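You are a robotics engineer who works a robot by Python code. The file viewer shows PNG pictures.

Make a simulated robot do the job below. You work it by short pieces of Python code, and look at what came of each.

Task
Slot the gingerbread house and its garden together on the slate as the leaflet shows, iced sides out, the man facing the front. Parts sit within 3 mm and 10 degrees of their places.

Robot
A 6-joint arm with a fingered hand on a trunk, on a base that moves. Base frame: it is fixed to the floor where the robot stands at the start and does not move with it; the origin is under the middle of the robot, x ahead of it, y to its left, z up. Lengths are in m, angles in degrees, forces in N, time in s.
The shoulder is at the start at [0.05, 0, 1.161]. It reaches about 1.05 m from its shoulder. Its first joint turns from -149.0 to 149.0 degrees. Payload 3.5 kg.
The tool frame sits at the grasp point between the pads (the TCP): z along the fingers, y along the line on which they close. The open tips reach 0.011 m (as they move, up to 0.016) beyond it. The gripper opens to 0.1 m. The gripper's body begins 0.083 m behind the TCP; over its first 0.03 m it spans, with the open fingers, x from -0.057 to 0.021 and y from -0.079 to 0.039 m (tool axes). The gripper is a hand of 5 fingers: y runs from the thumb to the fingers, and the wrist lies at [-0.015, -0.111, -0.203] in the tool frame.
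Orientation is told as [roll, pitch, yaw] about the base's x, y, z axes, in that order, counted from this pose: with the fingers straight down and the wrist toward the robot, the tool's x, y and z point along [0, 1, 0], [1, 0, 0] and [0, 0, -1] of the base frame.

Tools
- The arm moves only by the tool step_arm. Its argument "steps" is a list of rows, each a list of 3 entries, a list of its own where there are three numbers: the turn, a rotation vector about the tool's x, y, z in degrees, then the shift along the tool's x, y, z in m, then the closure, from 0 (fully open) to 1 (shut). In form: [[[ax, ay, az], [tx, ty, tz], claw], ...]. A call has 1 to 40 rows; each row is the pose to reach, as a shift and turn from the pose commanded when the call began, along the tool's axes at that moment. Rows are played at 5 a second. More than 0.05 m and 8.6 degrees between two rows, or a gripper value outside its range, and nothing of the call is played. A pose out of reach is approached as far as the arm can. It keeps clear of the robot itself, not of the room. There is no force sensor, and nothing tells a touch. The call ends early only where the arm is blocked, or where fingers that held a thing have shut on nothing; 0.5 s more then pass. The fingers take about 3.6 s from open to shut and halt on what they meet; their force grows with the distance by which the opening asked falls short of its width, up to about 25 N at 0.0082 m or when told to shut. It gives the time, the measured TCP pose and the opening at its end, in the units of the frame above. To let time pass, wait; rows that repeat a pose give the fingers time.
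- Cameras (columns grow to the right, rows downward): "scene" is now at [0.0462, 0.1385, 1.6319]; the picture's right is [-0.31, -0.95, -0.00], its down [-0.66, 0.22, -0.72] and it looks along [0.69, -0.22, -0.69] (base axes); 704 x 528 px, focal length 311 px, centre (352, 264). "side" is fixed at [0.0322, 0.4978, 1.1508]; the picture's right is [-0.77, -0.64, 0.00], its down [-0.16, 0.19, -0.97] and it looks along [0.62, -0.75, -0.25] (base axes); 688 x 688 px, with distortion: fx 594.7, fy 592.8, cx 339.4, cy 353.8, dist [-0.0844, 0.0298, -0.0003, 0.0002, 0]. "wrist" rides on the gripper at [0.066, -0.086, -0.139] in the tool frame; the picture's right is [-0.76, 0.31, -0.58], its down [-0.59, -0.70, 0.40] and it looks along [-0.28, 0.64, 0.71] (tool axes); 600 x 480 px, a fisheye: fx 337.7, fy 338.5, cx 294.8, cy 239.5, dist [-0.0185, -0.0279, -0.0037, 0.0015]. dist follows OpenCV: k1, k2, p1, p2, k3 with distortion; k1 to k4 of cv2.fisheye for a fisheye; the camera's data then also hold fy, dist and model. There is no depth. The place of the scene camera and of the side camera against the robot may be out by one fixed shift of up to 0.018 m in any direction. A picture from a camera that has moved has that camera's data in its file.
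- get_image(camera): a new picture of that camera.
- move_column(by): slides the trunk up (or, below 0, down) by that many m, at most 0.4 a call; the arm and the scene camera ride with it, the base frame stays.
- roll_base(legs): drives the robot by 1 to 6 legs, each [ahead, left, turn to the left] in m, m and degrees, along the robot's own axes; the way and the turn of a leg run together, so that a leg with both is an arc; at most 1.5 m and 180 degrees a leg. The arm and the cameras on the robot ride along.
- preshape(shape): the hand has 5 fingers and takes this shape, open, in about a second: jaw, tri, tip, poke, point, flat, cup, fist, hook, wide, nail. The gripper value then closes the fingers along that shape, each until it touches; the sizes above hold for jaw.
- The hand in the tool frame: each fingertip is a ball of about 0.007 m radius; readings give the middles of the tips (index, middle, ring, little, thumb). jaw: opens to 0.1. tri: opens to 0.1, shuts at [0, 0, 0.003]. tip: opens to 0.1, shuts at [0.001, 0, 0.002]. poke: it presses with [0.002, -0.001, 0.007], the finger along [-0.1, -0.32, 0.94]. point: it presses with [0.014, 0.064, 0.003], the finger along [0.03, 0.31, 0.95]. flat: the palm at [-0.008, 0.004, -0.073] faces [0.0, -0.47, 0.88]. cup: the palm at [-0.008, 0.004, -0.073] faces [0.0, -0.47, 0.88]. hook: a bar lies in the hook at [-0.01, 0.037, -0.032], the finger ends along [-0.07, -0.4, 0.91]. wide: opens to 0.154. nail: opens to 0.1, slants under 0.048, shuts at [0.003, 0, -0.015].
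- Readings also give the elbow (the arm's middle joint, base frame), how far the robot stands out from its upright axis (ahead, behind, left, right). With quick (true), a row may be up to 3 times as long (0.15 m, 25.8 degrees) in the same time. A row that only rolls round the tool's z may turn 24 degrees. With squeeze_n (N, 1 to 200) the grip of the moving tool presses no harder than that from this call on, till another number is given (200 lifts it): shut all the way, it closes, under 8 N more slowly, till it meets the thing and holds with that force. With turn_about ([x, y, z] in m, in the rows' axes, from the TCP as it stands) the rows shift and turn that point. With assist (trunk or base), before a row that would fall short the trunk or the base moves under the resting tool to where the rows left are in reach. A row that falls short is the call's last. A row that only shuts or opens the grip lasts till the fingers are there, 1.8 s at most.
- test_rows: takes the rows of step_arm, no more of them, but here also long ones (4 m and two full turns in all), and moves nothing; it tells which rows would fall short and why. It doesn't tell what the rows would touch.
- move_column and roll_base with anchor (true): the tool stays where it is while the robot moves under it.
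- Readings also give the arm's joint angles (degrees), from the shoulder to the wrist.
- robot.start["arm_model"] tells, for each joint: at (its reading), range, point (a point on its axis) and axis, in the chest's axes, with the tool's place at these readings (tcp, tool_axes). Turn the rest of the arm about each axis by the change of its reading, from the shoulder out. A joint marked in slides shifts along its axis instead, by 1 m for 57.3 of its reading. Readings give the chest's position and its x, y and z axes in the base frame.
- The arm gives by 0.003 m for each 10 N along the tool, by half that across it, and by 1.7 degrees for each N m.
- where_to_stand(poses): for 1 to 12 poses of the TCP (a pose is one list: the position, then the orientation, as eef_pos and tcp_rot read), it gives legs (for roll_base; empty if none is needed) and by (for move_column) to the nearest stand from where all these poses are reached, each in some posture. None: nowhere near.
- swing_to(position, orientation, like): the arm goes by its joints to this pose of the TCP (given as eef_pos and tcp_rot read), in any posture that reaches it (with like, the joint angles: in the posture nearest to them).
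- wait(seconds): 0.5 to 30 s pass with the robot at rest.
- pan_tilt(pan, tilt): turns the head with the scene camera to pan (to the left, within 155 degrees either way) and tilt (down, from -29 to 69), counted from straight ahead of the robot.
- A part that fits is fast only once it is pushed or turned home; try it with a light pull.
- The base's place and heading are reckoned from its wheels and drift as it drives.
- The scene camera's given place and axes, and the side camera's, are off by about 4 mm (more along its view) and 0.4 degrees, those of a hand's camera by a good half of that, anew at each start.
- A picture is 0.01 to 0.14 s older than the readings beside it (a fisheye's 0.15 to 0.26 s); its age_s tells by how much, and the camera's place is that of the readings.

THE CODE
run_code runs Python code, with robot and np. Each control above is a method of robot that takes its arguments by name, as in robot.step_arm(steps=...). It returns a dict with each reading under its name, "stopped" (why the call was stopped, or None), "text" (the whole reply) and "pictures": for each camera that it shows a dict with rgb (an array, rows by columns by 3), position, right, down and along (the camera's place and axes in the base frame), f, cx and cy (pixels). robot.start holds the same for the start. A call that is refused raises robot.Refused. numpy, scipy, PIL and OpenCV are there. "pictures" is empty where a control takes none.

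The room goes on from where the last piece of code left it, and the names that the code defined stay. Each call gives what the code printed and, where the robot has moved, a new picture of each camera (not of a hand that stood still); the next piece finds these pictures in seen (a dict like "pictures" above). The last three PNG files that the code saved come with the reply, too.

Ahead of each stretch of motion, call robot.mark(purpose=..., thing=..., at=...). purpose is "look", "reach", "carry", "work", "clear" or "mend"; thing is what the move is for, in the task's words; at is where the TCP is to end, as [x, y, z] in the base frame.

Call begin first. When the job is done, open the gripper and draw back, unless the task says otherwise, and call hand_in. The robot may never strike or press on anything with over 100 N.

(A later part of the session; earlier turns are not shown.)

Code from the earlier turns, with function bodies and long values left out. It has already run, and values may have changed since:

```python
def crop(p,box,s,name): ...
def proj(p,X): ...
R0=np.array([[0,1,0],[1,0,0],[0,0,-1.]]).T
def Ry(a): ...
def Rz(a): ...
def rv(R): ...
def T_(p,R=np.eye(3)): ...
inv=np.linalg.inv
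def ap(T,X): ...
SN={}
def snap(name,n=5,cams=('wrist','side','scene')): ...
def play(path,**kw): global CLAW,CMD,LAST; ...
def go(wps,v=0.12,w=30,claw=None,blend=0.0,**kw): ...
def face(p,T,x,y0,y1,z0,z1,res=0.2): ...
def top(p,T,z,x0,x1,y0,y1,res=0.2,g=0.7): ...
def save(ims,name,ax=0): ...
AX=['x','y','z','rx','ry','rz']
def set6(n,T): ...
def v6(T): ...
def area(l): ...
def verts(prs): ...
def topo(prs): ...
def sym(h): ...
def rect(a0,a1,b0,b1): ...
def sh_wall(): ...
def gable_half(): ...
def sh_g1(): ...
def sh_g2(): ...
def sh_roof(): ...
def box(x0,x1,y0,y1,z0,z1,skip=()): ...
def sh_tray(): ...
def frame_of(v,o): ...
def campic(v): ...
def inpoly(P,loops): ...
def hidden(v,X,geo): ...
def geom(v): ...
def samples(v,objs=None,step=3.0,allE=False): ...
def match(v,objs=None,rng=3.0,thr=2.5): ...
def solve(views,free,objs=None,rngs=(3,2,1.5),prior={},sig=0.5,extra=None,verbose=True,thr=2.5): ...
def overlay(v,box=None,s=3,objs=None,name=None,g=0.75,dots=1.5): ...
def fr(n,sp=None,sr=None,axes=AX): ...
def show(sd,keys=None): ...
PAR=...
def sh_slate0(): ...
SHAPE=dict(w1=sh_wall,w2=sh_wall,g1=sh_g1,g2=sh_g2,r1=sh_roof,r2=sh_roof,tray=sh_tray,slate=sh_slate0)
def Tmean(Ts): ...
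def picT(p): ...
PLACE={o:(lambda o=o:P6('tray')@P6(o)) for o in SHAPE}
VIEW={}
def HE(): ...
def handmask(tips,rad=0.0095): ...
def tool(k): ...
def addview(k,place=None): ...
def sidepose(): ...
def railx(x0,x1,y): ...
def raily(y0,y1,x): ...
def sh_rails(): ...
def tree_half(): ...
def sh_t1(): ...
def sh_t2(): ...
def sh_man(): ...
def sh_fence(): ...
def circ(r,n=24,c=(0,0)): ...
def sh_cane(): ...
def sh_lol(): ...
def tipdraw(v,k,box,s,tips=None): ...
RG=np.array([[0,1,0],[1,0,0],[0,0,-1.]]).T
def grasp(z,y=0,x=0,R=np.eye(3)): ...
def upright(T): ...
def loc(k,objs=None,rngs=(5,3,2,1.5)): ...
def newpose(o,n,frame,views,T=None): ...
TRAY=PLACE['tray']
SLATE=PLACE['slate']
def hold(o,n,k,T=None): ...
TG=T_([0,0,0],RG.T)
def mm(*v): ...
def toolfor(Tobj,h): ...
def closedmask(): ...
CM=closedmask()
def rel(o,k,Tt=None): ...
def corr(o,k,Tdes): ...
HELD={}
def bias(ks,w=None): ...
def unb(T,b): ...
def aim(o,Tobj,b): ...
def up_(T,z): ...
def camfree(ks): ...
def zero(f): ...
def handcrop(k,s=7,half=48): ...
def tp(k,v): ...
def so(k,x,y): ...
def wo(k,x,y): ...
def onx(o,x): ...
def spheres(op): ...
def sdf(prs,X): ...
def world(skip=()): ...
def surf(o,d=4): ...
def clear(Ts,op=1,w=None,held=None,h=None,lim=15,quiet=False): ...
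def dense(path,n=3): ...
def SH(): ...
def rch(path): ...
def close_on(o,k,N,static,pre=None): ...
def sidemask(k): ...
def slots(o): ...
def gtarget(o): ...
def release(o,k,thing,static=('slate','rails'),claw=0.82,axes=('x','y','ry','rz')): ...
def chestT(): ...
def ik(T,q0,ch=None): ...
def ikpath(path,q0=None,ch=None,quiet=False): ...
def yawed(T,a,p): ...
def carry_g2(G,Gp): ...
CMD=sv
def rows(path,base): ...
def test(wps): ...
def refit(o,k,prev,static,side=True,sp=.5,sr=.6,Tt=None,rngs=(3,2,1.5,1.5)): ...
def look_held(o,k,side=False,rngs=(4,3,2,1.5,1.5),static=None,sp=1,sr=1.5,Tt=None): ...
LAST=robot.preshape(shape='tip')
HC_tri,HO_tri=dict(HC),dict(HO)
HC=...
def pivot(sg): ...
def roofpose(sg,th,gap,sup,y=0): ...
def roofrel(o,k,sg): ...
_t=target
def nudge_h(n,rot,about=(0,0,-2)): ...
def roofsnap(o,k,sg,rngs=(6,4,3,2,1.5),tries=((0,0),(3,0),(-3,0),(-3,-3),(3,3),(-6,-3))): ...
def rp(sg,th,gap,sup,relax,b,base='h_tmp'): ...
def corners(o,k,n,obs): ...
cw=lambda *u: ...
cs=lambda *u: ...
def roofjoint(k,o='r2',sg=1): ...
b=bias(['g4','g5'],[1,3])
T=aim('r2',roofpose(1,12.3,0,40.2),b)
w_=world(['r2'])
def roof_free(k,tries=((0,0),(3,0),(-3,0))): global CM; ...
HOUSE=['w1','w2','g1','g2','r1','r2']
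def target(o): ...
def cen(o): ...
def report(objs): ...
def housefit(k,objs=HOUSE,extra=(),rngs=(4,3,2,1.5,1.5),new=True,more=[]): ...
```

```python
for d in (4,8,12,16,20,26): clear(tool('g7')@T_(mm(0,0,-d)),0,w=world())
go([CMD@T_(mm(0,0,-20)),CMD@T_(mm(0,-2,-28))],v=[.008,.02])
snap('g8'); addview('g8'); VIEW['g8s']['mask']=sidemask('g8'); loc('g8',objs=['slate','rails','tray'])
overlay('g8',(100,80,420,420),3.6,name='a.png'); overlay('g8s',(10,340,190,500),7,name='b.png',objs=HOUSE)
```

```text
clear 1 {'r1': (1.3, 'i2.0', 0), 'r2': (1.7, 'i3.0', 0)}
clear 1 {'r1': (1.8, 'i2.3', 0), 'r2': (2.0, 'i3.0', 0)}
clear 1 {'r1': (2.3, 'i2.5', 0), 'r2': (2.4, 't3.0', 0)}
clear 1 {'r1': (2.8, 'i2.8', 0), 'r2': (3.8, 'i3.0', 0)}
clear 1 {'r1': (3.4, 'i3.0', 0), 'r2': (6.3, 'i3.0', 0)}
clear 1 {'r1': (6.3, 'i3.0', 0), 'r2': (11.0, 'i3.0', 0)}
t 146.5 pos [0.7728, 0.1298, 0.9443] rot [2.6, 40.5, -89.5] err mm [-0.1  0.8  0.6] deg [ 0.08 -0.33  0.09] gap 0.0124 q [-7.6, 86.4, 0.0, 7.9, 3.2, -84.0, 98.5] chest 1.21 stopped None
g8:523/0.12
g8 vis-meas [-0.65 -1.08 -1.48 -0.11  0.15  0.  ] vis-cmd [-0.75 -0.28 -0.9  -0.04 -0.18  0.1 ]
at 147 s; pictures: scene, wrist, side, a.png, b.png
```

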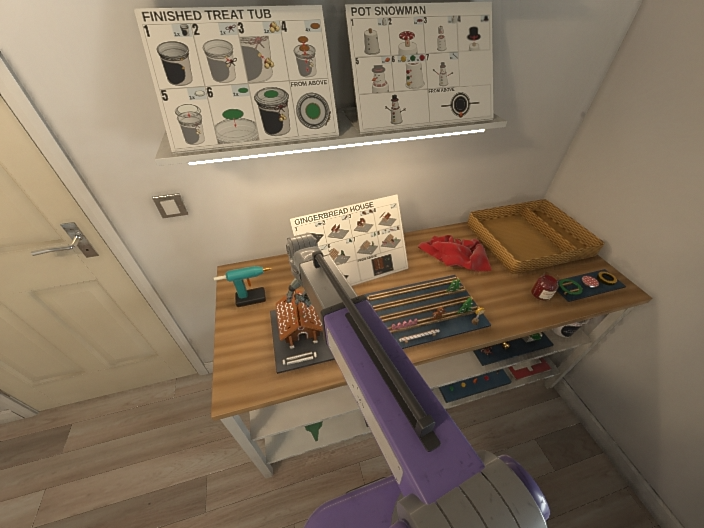

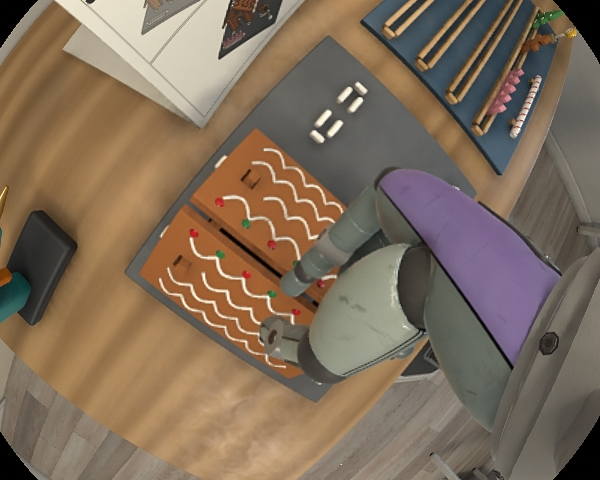

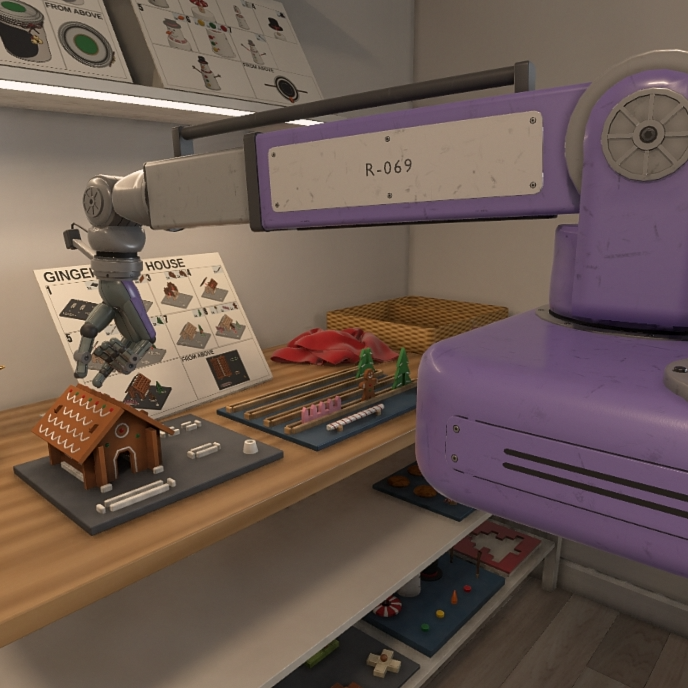

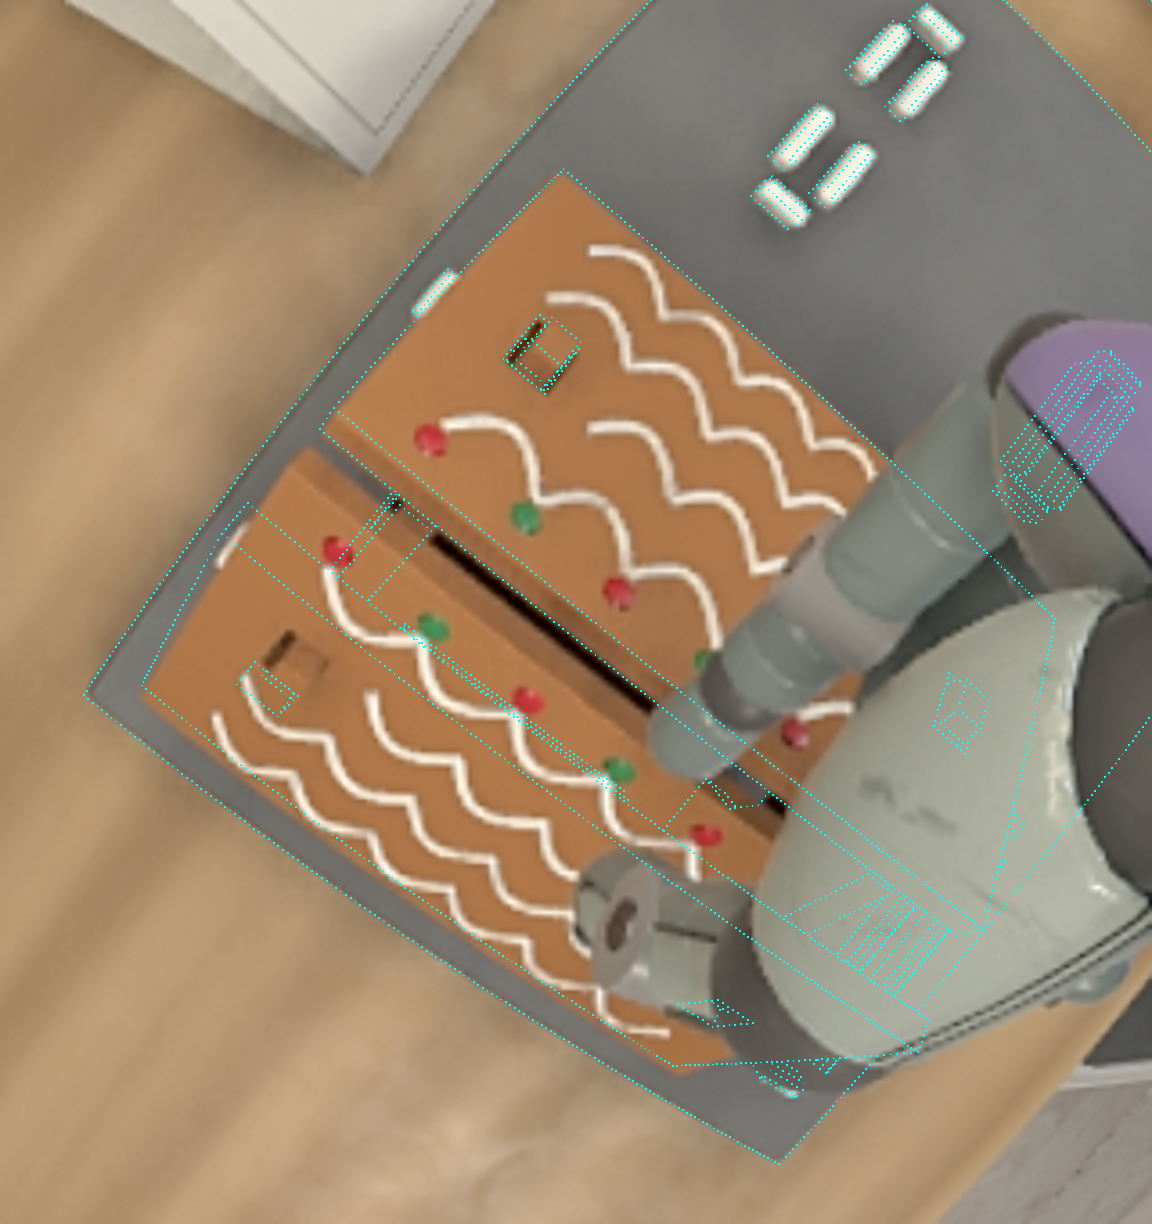

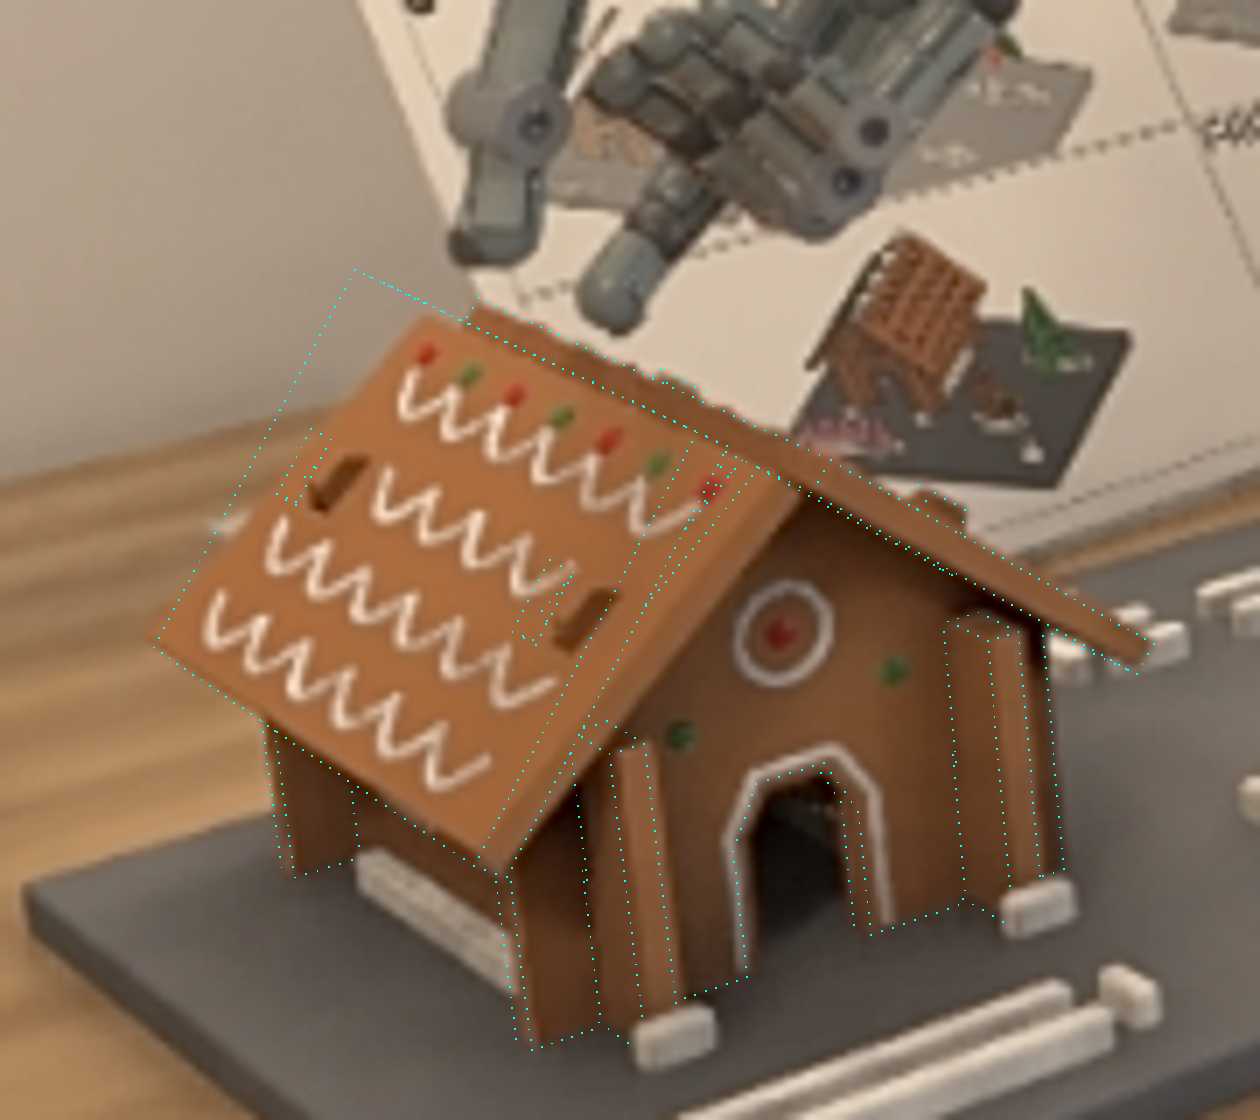

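```python
import inspect
newpose('r2','p_r2',SLATE,['g8','g8s'],roofpose(1,0,0,38.8)); housefit('g8')
names=['plan','play','go','test','shift','up_','yawed','mm','grasp','upright','reach','SH','clear','world','snap','addview','loc','tool','solve','fr','camfree','newpose','close_on','look_held','refit','rel','bias','unb','aim','toolfor','release','target','report','overlay','top','face','campic','handcrop']
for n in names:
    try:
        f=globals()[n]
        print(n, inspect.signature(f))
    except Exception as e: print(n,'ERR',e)
```

```text
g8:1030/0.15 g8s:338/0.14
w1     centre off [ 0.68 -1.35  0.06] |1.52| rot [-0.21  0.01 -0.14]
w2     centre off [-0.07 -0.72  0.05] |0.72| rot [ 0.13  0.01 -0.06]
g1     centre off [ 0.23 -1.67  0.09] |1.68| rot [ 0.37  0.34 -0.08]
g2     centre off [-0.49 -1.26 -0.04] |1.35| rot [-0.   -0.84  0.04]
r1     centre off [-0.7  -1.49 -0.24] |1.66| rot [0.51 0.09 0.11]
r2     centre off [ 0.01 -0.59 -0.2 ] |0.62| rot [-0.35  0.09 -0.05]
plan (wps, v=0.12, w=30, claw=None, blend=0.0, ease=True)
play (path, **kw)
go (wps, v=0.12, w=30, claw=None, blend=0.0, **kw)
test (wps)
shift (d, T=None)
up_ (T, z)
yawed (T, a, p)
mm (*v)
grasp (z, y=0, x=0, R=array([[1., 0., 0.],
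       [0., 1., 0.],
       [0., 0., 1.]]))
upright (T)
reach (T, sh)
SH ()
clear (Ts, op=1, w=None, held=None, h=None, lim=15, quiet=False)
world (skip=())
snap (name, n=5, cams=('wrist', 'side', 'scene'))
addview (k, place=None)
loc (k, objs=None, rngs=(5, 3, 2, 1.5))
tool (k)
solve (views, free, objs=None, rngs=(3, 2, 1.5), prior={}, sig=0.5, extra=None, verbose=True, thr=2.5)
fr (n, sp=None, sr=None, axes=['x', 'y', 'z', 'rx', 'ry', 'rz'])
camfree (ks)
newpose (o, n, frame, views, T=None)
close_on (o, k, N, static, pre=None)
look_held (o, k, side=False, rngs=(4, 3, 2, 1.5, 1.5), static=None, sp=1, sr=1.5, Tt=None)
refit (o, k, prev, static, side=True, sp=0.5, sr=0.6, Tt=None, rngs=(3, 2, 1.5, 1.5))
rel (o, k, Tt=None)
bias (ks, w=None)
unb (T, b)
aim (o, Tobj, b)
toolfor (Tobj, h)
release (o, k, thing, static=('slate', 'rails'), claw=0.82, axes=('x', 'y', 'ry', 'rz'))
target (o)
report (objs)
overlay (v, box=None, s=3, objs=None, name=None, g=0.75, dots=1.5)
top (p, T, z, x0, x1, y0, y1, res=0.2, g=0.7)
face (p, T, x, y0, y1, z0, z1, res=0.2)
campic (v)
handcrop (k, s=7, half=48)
at 147 s; pictures: none, as the robot has not moved
```

```python
snap('h0')
import dis
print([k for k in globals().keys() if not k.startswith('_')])
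print(PAR)
```

```text
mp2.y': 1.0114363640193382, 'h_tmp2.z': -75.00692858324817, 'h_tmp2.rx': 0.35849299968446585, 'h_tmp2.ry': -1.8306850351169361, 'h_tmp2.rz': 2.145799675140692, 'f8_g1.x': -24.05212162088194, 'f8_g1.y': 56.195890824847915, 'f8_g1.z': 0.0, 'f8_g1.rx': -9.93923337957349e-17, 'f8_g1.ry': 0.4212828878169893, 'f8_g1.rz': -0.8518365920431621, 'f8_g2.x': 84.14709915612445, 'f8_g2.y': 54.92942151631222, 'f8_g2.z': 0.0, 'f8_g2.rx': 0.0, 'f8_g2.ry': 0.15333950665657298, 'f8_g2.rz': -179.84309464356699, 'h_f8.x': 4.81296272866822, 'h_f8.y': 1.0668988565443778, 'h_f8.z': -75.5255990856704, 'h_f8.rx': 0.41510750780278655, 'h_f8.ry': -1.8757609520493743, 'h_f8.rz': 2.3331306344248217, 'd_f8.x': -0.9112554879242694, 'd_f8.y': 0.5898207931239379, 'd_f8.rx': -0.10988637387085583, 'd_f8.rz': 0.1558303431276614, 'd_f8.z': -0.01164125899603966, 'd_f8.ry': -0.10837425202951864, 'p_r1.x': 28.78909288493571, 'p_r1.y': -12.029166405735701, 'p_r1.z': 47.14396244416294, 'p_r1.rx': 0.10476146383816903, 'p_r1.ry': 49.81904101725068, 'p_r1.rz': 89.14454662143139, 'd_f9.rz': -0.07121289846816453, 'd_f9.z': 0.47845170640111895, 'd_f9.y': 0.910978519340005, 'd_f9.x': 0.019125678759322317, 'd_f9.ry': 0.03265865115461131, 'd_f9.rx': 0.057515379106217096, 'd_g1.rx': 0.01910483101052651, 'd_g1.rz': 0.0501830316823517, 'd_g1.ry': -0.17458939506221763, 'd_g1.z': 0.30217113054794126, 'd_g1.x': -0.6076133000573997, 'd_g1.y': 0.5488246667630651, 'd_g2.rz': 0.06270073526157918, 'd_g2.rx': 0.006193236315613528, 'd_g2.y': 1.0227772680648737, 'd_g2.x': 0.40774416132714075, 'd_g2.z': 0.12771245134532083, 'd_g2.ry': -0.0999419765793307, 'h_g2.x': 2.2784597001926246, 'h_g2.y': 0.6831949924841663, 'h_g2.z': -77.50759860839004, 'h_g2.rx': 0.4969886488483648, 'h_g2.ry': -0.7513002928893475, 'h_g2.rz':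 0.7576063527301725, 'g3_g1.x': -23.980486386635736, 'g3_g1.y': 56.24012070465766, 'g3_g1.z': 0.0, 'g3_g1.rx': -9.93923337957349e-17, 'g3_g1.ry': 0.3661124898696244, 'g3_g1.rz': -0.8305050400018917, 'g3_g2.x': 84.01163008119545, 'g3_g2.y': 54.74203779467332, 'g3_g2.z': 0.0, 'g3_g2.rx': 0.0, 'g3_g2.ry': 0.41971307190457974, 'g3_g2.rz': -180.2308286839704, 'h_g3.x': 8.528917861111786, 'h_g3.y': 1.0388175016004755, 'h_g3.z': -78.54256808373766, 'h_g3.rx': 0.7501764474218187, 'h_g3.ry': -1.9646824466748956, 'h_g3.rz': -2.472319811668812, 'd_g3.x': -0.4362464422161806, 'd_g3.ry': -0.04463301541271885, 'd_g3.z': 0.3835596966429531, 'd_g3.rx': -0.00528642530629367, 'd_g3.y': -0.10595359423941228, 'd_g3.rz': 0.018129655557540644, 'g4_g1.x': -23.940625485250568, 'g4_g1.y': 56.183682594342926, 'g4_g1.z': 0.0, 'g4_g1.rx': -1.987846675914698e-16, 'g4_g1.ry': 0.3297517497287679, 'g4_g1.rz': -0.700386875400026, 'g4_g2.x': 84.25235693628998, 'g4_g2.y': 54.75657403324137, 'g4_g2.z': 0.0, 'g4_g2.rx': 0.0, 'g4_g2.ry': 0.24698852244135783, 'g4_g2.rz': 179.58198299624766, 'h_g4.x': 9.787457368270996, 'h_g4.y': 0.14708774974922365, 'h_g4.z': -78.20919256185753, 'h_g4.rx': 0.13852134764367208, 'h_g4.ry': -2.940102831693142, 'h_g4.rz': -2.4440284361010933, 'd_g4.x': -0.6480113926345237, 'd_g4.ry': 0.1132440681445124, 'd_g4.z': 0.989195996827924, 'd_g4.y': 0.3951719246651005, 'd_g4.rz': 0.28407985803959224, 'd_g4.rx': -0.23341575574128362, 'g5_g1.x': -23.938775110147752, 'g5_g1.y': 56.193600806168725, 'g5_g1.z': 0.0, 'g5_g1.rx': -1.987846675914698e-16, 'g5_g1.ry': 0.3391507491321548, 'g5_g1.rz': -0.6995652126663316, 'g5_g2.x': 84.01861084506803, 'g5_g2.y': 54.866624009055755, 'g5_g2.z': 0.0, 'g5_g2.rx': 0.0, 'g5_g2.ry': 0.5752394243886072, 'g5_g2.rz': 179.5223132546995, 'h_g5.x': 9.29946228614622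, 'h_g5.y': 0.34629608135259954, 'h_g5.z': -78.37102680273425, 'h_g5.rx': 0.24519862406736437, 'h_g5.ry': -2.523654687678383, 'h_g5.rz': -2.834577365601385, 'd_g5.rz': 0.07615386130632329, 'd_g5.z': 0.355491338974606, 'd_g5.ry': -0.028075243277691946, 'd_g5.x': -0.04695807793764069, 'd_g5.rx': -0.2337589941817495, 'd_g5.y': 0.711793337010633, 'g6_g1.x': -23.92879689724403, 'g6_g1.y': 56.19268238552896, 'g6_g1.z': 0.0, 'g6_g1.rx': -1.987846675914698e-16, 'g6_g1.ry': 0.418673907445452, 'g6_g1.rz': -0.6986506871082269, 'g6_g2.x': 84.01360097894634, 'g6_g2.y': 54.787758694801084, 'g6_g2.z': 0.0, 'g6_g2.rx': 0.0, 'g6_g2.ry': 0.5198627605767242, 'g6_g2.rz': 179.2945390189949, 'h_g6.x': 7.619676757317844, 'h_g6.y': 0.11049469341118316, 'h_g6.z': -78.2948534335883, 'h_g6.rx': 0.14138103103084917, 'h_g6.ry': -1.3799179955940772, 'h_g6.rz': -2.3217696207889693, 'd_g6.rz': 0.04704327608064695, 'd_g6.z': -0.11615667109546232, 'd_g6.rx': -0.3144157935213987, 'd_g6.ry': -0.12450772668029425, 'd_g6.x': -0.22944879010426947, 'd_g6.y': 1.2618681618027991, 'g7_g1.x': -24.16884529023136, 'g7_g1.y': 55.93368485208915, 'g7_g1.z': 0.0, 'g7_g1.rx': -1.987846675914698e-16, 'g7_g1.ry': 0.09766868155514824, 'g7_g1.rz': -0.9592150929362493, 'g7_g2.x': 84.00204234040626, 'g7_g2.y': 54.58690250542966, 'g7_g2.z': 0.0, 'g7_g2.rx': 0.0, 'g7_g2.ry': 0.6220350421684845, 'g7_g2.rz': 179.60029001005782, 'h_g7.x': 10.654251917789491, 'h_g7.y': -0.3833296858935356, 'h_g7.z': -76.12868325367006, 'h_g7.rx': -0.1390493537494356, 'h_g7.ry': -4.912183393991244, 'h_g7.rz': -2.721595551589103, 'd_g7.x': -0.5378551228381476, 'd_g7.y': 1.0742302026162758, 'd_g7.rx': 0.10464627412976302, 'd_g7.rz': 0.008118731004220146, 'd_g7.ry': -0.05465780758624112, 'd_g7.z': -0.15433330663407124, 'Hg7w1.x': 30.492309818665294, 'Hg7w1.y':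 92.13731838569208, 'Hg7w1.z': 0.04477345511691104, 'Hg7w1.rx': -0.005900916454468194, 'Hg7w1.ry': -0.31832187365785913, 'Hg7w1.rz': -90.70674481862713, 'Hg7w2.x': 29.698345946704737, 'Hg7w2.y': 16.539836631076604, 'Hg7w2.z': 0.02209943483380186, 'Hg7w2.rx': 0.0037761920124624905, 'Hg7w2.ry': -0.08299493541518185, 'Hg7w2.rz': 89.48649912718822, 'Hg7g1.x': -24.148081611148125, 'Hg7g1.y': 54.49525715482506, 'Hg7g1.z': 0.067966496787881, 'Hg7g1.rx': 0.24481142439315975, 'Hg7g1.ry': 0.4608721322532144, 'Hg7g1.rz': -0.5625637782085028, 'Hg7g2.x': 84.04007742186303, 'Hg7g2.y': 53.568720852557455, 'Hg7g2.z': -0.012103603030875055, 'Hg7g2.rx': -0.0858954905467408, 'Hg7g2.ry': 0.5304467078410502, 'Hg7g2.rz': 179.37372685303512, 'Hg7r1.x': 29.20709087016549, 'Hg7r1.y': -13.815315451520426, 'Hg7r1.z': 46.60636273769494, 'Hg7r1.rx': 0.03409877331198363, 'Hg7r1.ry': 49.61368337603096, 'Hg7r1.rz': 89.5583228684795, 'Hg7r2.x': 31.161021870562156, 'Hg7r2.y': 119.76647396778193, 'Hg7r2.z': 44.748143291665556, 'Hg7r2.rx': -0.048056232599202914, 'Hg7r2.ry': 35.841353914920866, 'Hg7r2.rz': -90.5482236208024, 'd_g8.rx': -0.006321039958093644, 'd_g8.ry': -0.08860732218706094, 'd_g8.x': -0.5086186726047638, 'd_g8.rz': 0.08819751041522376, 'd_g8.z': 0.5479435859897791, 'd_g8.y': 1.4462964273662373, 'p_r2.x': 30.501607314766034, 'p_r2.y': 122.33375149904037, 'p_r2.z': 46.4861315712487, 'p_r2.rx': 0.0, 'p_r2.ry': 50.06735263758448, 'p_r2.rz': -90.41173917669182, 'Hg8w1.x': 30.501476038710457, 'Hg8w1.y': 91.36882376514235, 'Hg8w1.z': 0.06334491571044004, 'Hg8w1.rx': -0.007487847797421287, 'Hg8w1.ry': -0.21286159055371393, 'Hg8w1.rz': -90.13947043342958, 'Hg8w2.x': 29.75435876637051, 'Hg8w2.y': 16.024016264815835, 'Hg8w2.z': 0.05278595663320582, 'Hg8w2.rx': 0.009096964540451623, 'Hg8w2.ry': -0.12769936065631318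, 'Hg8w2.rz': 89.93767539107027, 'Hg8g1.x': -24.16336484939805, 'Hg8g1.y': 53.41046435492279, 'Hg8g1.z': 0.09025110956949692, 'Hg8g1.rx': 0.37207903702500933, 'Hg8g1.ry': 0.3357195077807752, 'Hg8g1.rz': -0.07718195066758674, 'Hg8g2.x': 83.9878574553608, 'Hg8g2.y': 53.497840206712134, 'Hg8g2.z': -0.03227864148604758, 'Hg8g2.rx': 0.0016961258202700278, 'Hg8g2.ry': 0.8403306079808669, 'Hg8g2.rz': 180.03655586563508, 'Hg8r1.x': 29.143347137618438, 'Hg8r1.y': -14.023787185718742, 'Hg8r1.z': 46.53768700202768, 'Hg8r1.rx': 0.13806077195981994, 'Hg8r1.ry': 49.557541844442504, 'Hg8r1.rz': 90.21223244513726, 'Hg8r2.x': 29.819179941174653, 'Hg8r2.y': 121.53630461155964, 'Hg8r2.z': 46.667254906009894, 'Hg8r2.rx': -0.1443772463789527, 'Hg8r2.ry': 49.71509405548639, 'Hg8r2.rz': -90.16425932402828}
at 147 s; pictures: none, as the robot has not moved
```

```python
d=SN['h0']
crop(d['wrist'],(0,0,600,480),2,'a.png')
crop(d['side'],(120,300,620,620),2.6,'b.png')
crop(d['scene'],(200,150,560,400),3.5,'c.png')
print({k:round(v,2) for k,v in PAR.items() if '.' not in k})
print(RG, TG, R0)
```

```text
{'t': 6.64, 'rt': 6.74, 'wL': 149.57, 'wH': 60.09, 'wS': 53.93, 'slot': 8.44, 'wD': 30.05, 'ch': 1.79, 'chh': 2.58, 'gL': 111.53, 'gH': 99.27, 'gS': 38.08, 'gD': 31.5, 'gA': 39.93, 'pU': 39.76, 'pW': 11.39, 'pH': 12.05, 'pC': 1.8, 'pK': 4.28, 'rL': 149.31, 'rH': 84.52, 'rS': 53.87, 'hW': 9.5, 'hH': 14.41, 'hU': 39.16, 'trX': 249.3, 'trY': 379.07, 'trT': 8.24, 'row0': 70, 'rowd': 50, 'slX': 239.1, 'slY': 299.06, 'slT': 11.26, 'aW': 5.48, 'aH': 8.73, 'aC': 1.51, 'aD': 7.11, 'aE': 12.7, 'hx': 29.83, 'hy': 54.76, 'hl': 35.3, 'hs': 78.67, 'mx': -40.02, 'my': -65.44, 'ml': 17.79, 'ms': 22.73, 'fx': -95.04, 'fy': 74.88, 'fl': 39.39, 'fs': 48.69, 'tx': 60.16, 'ty': -90.16, 'ti': 7.98, 'tl': 25.01, 'ts':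 33.4, 'e0': 29.65, 'z0': 11.33, 'e1': 16.64, 'z1': 28.93, 'e2': 23.58, 'e3': 11.77, 'z2': 50.99, 'e4': 17.57, 't1H': 66.59, 't2H': 86.02, 't1D': 34.51, 't2D': 35.68, 'tt': 6.63, 'tslot': 8.42, 'mR': 11.07, 'mC': 53.62, 'mF': 19.62, 'mW': 11.82, 'mA': 25.06, 'mSh': 43.42, 'mt': 6.55, 'fW': 10.11, 'fP': 19.96, 'fB': 16.77, 'fS': 28.67, 'fH': 34.99, 'ft': 6.71, 'cR': 5.05, 'cL': 140.0, 'lR': 12.68, 'lt': 8.48, 'sR': 2.35, 'sL': 63.5}
[[ 0.  1.  0.]
 [ 1.  0.  0.]
 [ 0.  0. -1.]] [[ 0.  1.  0.  0.]
 [ 1.  0.  0.  0.]
 [ 0.  0. -1.  0.]
 [ 0.  0.  0.  1.]] [[ 0.  1.  0.]
 [ 1.  0.  0.]
 [ 0.  0. -1.]]
at 147 s; pictures: a.png, b.png, c.png
```

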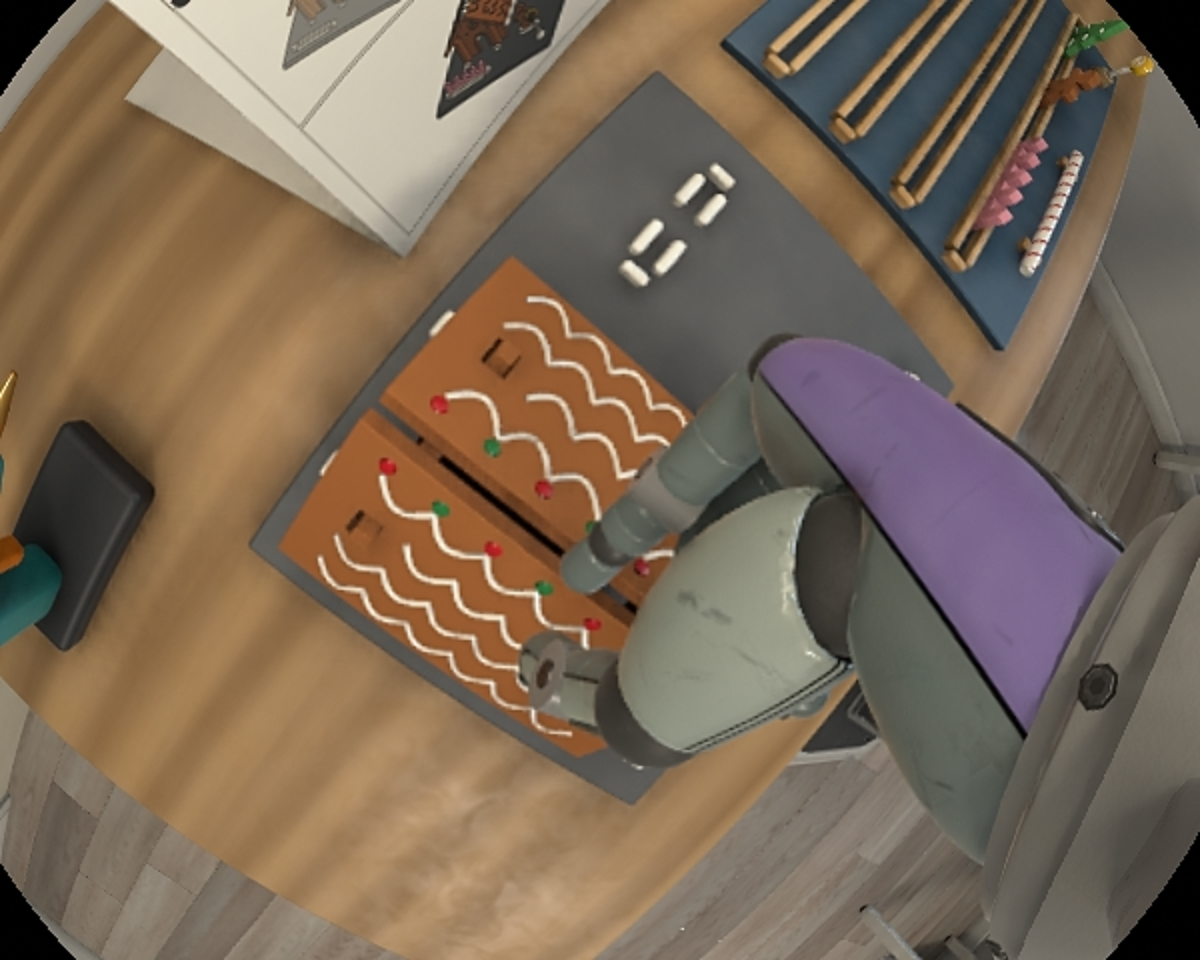

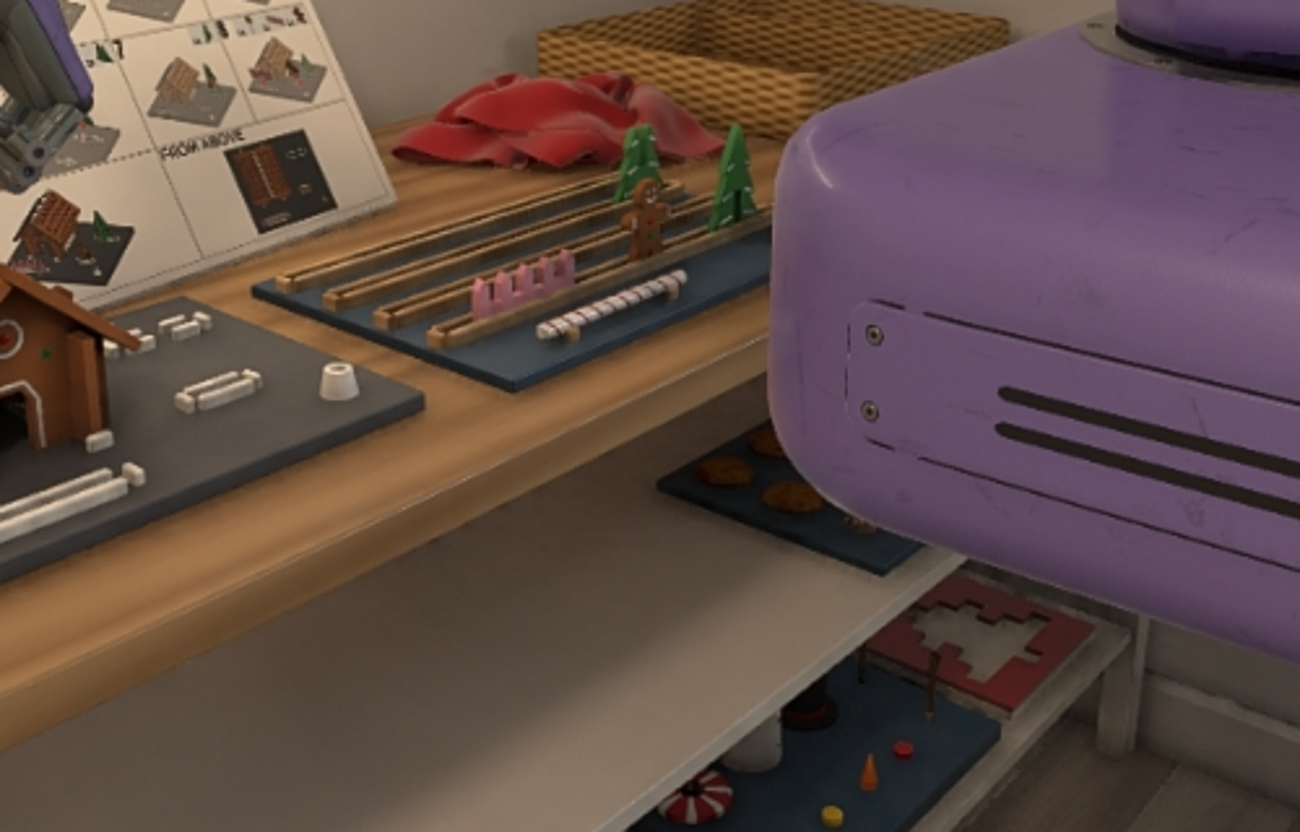

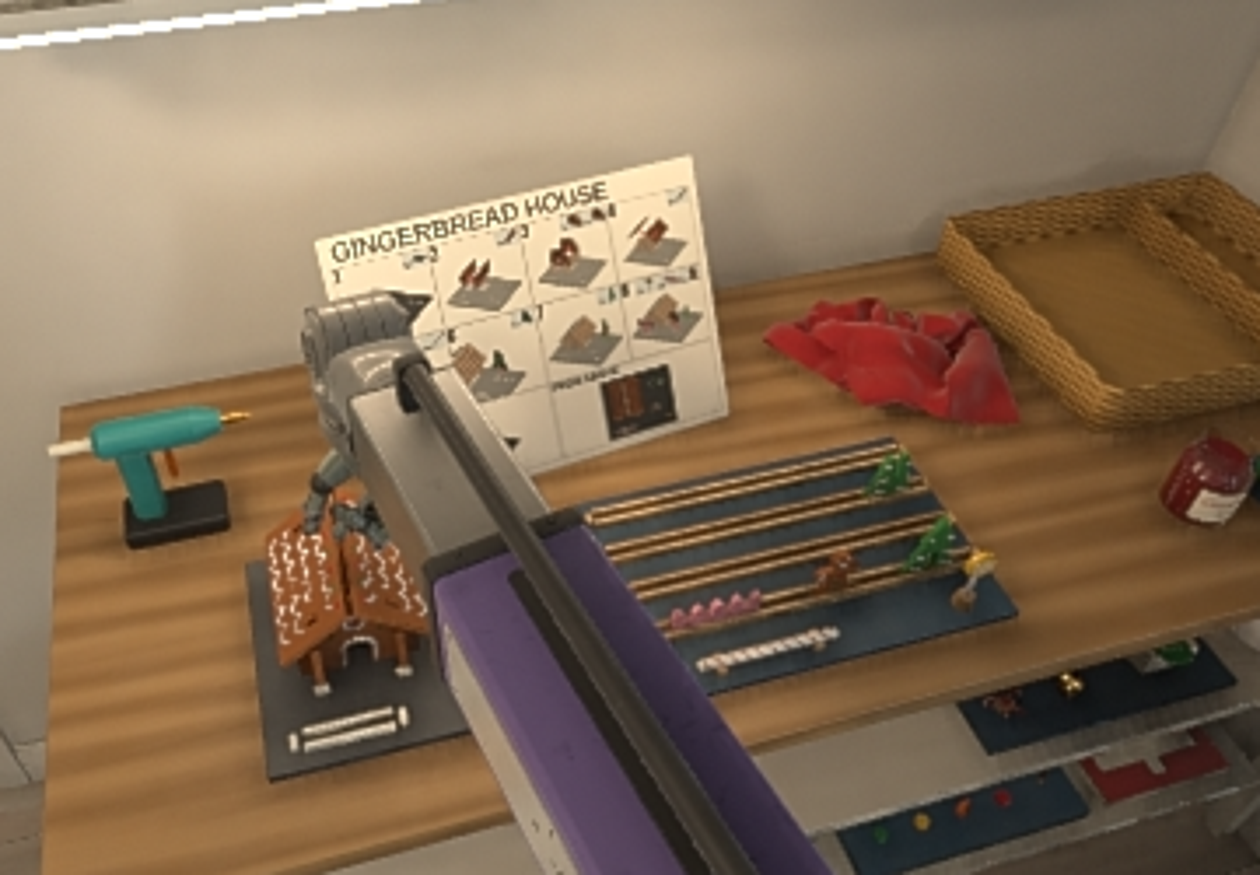

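```python
for k in ['a1','a2','a3','b2','c2','d2','e2','f2','g2','g8']:
    if k in SN: print(k,SN[k]['st'],SN[k]['gap'],(np.array(SN[k]['tips'])*1000).round(1).tolist())
print({k:(v6(SN[k]['meas']).round(0).tolist()) for k in SN if 'meas' in SN[k]})
print(HC_tri); print(HO_tri)
S=SLATE()
for o in ['r1','r2']:
    T=inv(S)@PLACE[o](); print(o,[ (ap(T,mm(x,y,PAR['rH']))*1000).round(1).tolist() for x in(-3.37,3.37) for y in(-74.6,74.6)])
print(list(VIEW))
```

```text
a1 1 0.0596 [[7.6, 36.0, 4.5], [-9.0, 35.9, 2.7], [-22.4, -16.8, -41.0], [-33.9, -15.4, -49.7], [-0.3, -36.7, 2.9]]
a2 1 0.0295 [[8.2, 19.4, 4.6], [-9.2, 20.3, 3.1], [-22.7, -17.3, -41.9], [-33.3, -15.7, -50.2], [0.3, -21.0, 1.9]]
a3 1 0.0233 [[8.6, 19.1, 3.5], [-9.1, 19.6, 4.4], [-23.0, -17.9, -41.2], [-33.1, -15.8, -49.0], [0.3, -20.2, 2.6]]
b2 1 0.0003 [[9.1, 5.6, 2.1], [-6.5, 5.2, 4.2], [-22.7, -19.2, -55.8], [-31.7, -16.5, -62.2], [0.5, -10.9, 3.2]]
c2 1 0.0037 [[7.8, 8.9, 1.7], [-8.7, 7.5, 3.9], [-22.6, -17.7, -47.1], [-31.5, -17.8, -56.3], [-0.3, -10.7, 2.6]]
d2 1 0.002 [[8.4, 6.9, 2.1], [-9.4, 7.8, 4.2], [-22.5, -17.8, -45.6], [-31.0, -17.2, -56.2], [-0.2, -10.3, 2.6]]
e2 1 0.0028 [[9.3, 8.1, 1.8], [-8.1, 8.9, 4.9], [-23.4, -18.5, -46.3], [-32.3, -17.3, -55.9], [-0.3, -9.5, 3.9]]
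f2 1 0.0019 [[1.0, 10.5, 1.2], [-9.1, -12.0, -34.0], [-23.1, -18.7, -45.4], [-31.7, -17.3, -54.3], [0.6, -7.4, 2.3]]
g2 1 0.0023 [[1.5, 12.8, 3.2], [-9.1, -10.7, -33.7], [-22.8, -17.9, -45.3], [-31.5, -17.4, -54.5], [0.5, -4.2, 3.0]]
g8 1 0.0124 [[1.5, 14.0, 3.5], [-8.1, -12.6, -33.8], [-23.1, -18.0, -42.4], [-33.3, -16.2, -50.0], [0.5, -13.8, 2.9]]
{'a0': [460.0, -647.0, 1147.0, 180.0, -0.0, 90.0], 'a1': [586.0, -530.0, 985.0, 180.0, -0.0, 88.0], 'a2': [654.0, -438.0, 946.0, 180.0, -0.0, 88.0], 'a3': [684.0, -332.0, 934.0, -180.0, 0.0, 87.0], 'a4': [697.0, -232.0, 925.0, 180.0, -0.0, 87.0], 'a5': [705.0, -231.0, 860.0, -180.0, 0.0, 88.0], 'a6': [705.0, -231.0, 860.0, -180.0, 0.0, 88.0], 'b1': [773.0, 159.0, 883.0, -179.0, 0.0, -2.0], 'b2': [773.0, 157.0, 876.0, -178.0, 1.0, -2.0], 'b3': [773.0, 158.0, 867.0, -178.0, 1.0, -2.0], 'b4': [773.0, 159.0, 862.0, -178.0, 1.0, -1.0], 'b5': [774.0, 159.0, 862.0, -178.0, 1.0, -1.0], 'c1': [700.0, -401.0, 860.0, -180.0, 0.0, 88.0], 'c2': [700.0, -401.0, 860.0, -180.0, 0.0, 88.0], 'c3': [768.0, 85.0, 877.0, 178.0, 0.0, 177.0], 'c4': [770.0, 85.0, 864.0, 179.0, 1.0, 178.0], 'c5': [768.0, 85.0, 861.0, 179.0, 1.0, 178.0], 'd1': [767.0, -203.0, 894.0, -172.0, 10.0, 89.0], 'd2': [767.0, -202.0, 894.0, -172.0, 10.0, 89.0], 'd3': [720.0, 128.0, 960.0, 180.0, 10.0, 88.0], 'd4': [720.0, 128.0, 946.0, 180.0, 9.0, 87.0], 'd5': [721.0, 125.0, 927.0, -180.0, 9.0, 87.0], 'd6': [720.0, 127.0, 926.0, -180.0, 9.0, 87.0], 'd7': [721.0, 127.0, 912.0, -179.0, 8.0, 87.0], 'd8': [719.0, 128.0, 893.0, -180.0, 8.0, 87.0], 'd9': [721.0, 128.0, 893.0, -180.0, 8.0, 87.0], 'e1': [748.0, -338.0, 894.0, -177.0, -14.0, -93.0], 'e2': [750.0, -338.0, 894.0, -177.0, -14.0, -93.0], 'e3': [827.0, 120.0, 963.0, -175.0, -14.0, 86.0], 'e4': [826.0, 120.0, 950.0, -177.0,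 -15.0, 87.0], 'e5': [828.0, 120.0, 929.0, -177.0, -15.0, 87.0], 'e6': [827.0, 119.0, 916.0, -177.0, -15.0, 87.0], 'e7': [828.0, 118.0, 896.0, -177.0, -15.0, 88.0], 'e8': [827.0, 119.0, 894.0, -177.0, -15.0, 88.0], 'f1': [806.0, -236.0, 917.0, 180.0, 0.0, 88.0], 'f2': [804.0, -236.0, 884.0, 180.0, 0.0, 88.0], 'f3': [770.0, 74.0, 928.0, -160.0, -0.0, 177.0], 'f4': [769.0, 91.0, 922.0, -150.0, 1.0, 173.0], 'f5': [771.0, 101.0, 917.0, -142.0, 2.0, 174.0], 'f6': [770.0, 92.0, 922.0, -147.0, 1.0, 173.0], 'f7': [772.0, 101.0, 918.0, -139.0, 2.0, 175.0], 'f8': [772.0, 113.0, 909.0, -128.0, 2.0, 175.0], 'f9': [771.0, 111.0, 909.0, -128.0, 2.0, 175.0], 'g1': [794.0, -405.0, 895.0, 178.0, 0.0, 88.0], 'g2': [795.0, -405.0, 887.0, 178.0, 0.0, 88.0], 'g3': [775.0, 166.0, 929.0, -153.0, 2.0, -6.0], 'g4': [774.0, 159.0, 929.0, -151.0, -0.0, -1.0], 'g5': [773.0, 147.0, 925.0, -142.0, -2.0, -1.0], 'g6': [774.0, 146.0, 922.0, -140.0, -2.0, -1.0], 'g7': [775.0, 147.0, 922.0, -140.0, -2.0, -1.0], 'g8': [773.0, 130.0, 944.0, -139.0, -2.0, -1.0], 'h0': [773.0, 130.0, 944.0, -139.0, -2.0, -1.0]}
{'i': [(10, 27, -78, 10), (9, 16, -35.5, 9.5), (8.5, 10.8, -13, 7), (8, 8.9, 2, 7)], 'm': [(-9, 29, -77, 10), (-9, 33, -31, 9.5), (-8.7, 17, -9, 7), (-8.7, 7.5, 4, 7)], 'r': [(-27, 25, -79, 10), (-25, 16, -38, 9.5), (-23, -18, -48, 7.5)], 'l': [(-45, 17, -82, 10), (-41, 9, -45, 9.5), (-32, -17, -57, 7.5)], 't': [(0, -24, -88, 14), (1, -35, -49, 12), (0, -23, -16, 9.5), (0, -10.7, 3, 7.5)]}
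{'i': [(10, 27, -78, 10), (9, 22, -34.5, 9.5), (8, 18, -11, 7), (8, 15.8, 3.5, 7)], 'm': [(-9, 29, -77, 10), (-9, 41.5, -31, 9.5), (-9, 24.7, -9.3, 7), (-9, 16.6, 4, 7)], 'r': [(-27, 25, -79, 10), (-25, 21.6, -36.4, 9.5), (-23.5, -17, -41, 7.5)], 'l': [(-45, 17, -82, 10), (-41, 14, -43, 9.5), (-33, -16, -49.5, 7.5)], 't': [(0, -24, -88, 14), (1, -38.6, -49, 12), (0, -29, -15.2, 9.5), (0, -17.2, 2.5, 7.5)]}
r1 [[103.7, 48.3, 103.8], [-45.5, 48.0, 104.0], [103.7, 52.6, 98.7], [-45.5, 52.3, 98.9]]
r2 [[-44.7, 59.3, 104.0], [104.5, 59.2, 103.8], [-44.8, 55.0, 98.9], [104.4, 54.8, 98.6]]
['a0', 'a0s', 'a1', 'a1s', 'a2', 'a2s', 'a3', 'a3s', 'a4', 'a4s', 's0', 'a5', 'a5s', 'a6', 'a6s', 'b1', 'b1s', 'b2', 'b2s', 'b3', 'b3s', 'b4', 'b4s', 'b5', 'b5s', 'c1', 'c1s', 'c2', 'c2s', 'c3', 'c3s', 'c4', 'c4s', 'c5', 'c5s', 'd1', 'd1s', 'd2', 'd2s', 'd3', 'd3s', 'd4', 'd4s', 'd5', 'd5s', 'd6', 'd6s', 'd7', 'd7s', 'd8', 'd8s', 'd9', 'd9s', 'e1', 'e1s', 'e2', 'e2s', 'e3', 'e3s', 'e4', 'e4s', 'e5', 'e5s', 'e6', 'e6s', 'e7', 'e7s', 'e8', 'e8s', 'f1', 'f1s', 'f2', 'f2s', 'f3', 'f3s', 'f4', 'f4s', 'f5', 'f5s', 'f6', 'f6s', 'f7', 'f7s', 'f8', 'f8s', 'f9', 'f9s', 'g1', 'g1s', 'g2', 'g2s', 'g3', 'g3s', 'g4', 'g4s', 'g5', 'g5s', 'g6', 'g6s', 'g7', 'g7s', 'g8', 'g8s']
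at 147 s; pictures: none, as the robot has not moved
```

```python
Tc=PLACE['cane']()
for k in VIEW:
    p=campic(k); u=proj(p,ap(Tc,np.array([[0,-.07,0],[0,.07,0]]))); 
    if not k.endswith('s') and (u>0).all() and (u[:,0]<600).all() and (u[:,1]<480).all(): print(k,u.round(0).tolist(), round(float(np.linalg.norm(u[0]-u[1])),0))
```

```text
a0 [[42.0, 156.0], [5.0, 113.0]] 57.0
a4 [[259.0, 478.0], [95.0, 399.0]] 182.0
s0 [[382.0, 406.0], [328.0, 427.0]] 58.0
b1 [[419.0, 134.0], [416.0, 178.0]] 44.0
b2 [[423.0, 131.0], [420.0, 175.0]] 44.0
b3 [[430.0, 130.0], [428.0, 173.0]] 44.0
b4 [[432.0, 131.0], [430.0, 174.0]] 43.0
b5 [[433.0, 131.0], [431.0, 174.0]] 43.0
e1 [[328.0, 215.0], [439.0, 279.0]] 128.0
e2 [[329.0, 212.0], [440.0, 277.0]] 128.0
f5 [[3.0, 462.0], [5.0, 406.0]] 56.0
f6 [[3.0, 475.0], [3.0, 416.0]] 59.0
f7 [[4.0, 449.0], [7.0, 393.0]] 56.0
f8 [[17.0, 418.0], [22.0, 368.0]] 50.0
f9 [[17.0, 417.0], [23.0, 368.0]] 50.0
g3 [[477.0, 64.0], [463.0, 116.0]] 54.0
g4 [[502.0, 84.0], [484.0, 136.0]] 55.0
g5 [[538.0, 73.0], [516.0, 128.0]] 59.0
g6 [[549.0, 70.0], [527.0, 126.0]] 60.0
g7 [[550.0, 70.0], [528.0, 126.0]] 60.0
g8 [[538.0, 77.0], [512.0, 135.0]] 64.0
at 147 s; pictures: none, as the robot has not moved
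```

```python
ims=[top(campic(k),TRAY(),10.2,0,50,-30,-210,res=0.15) for k in ['e1','e2','a4','g8']]
save(ims,'a.png')
ims=[face(campic(k),TRAY(),22.7,-30,-210,-10,40,res=0.15) for k in ['s0','g8s']]
save(ims,'b.png')
```

```text
at 147 s; pictures: a.png, b.png
```

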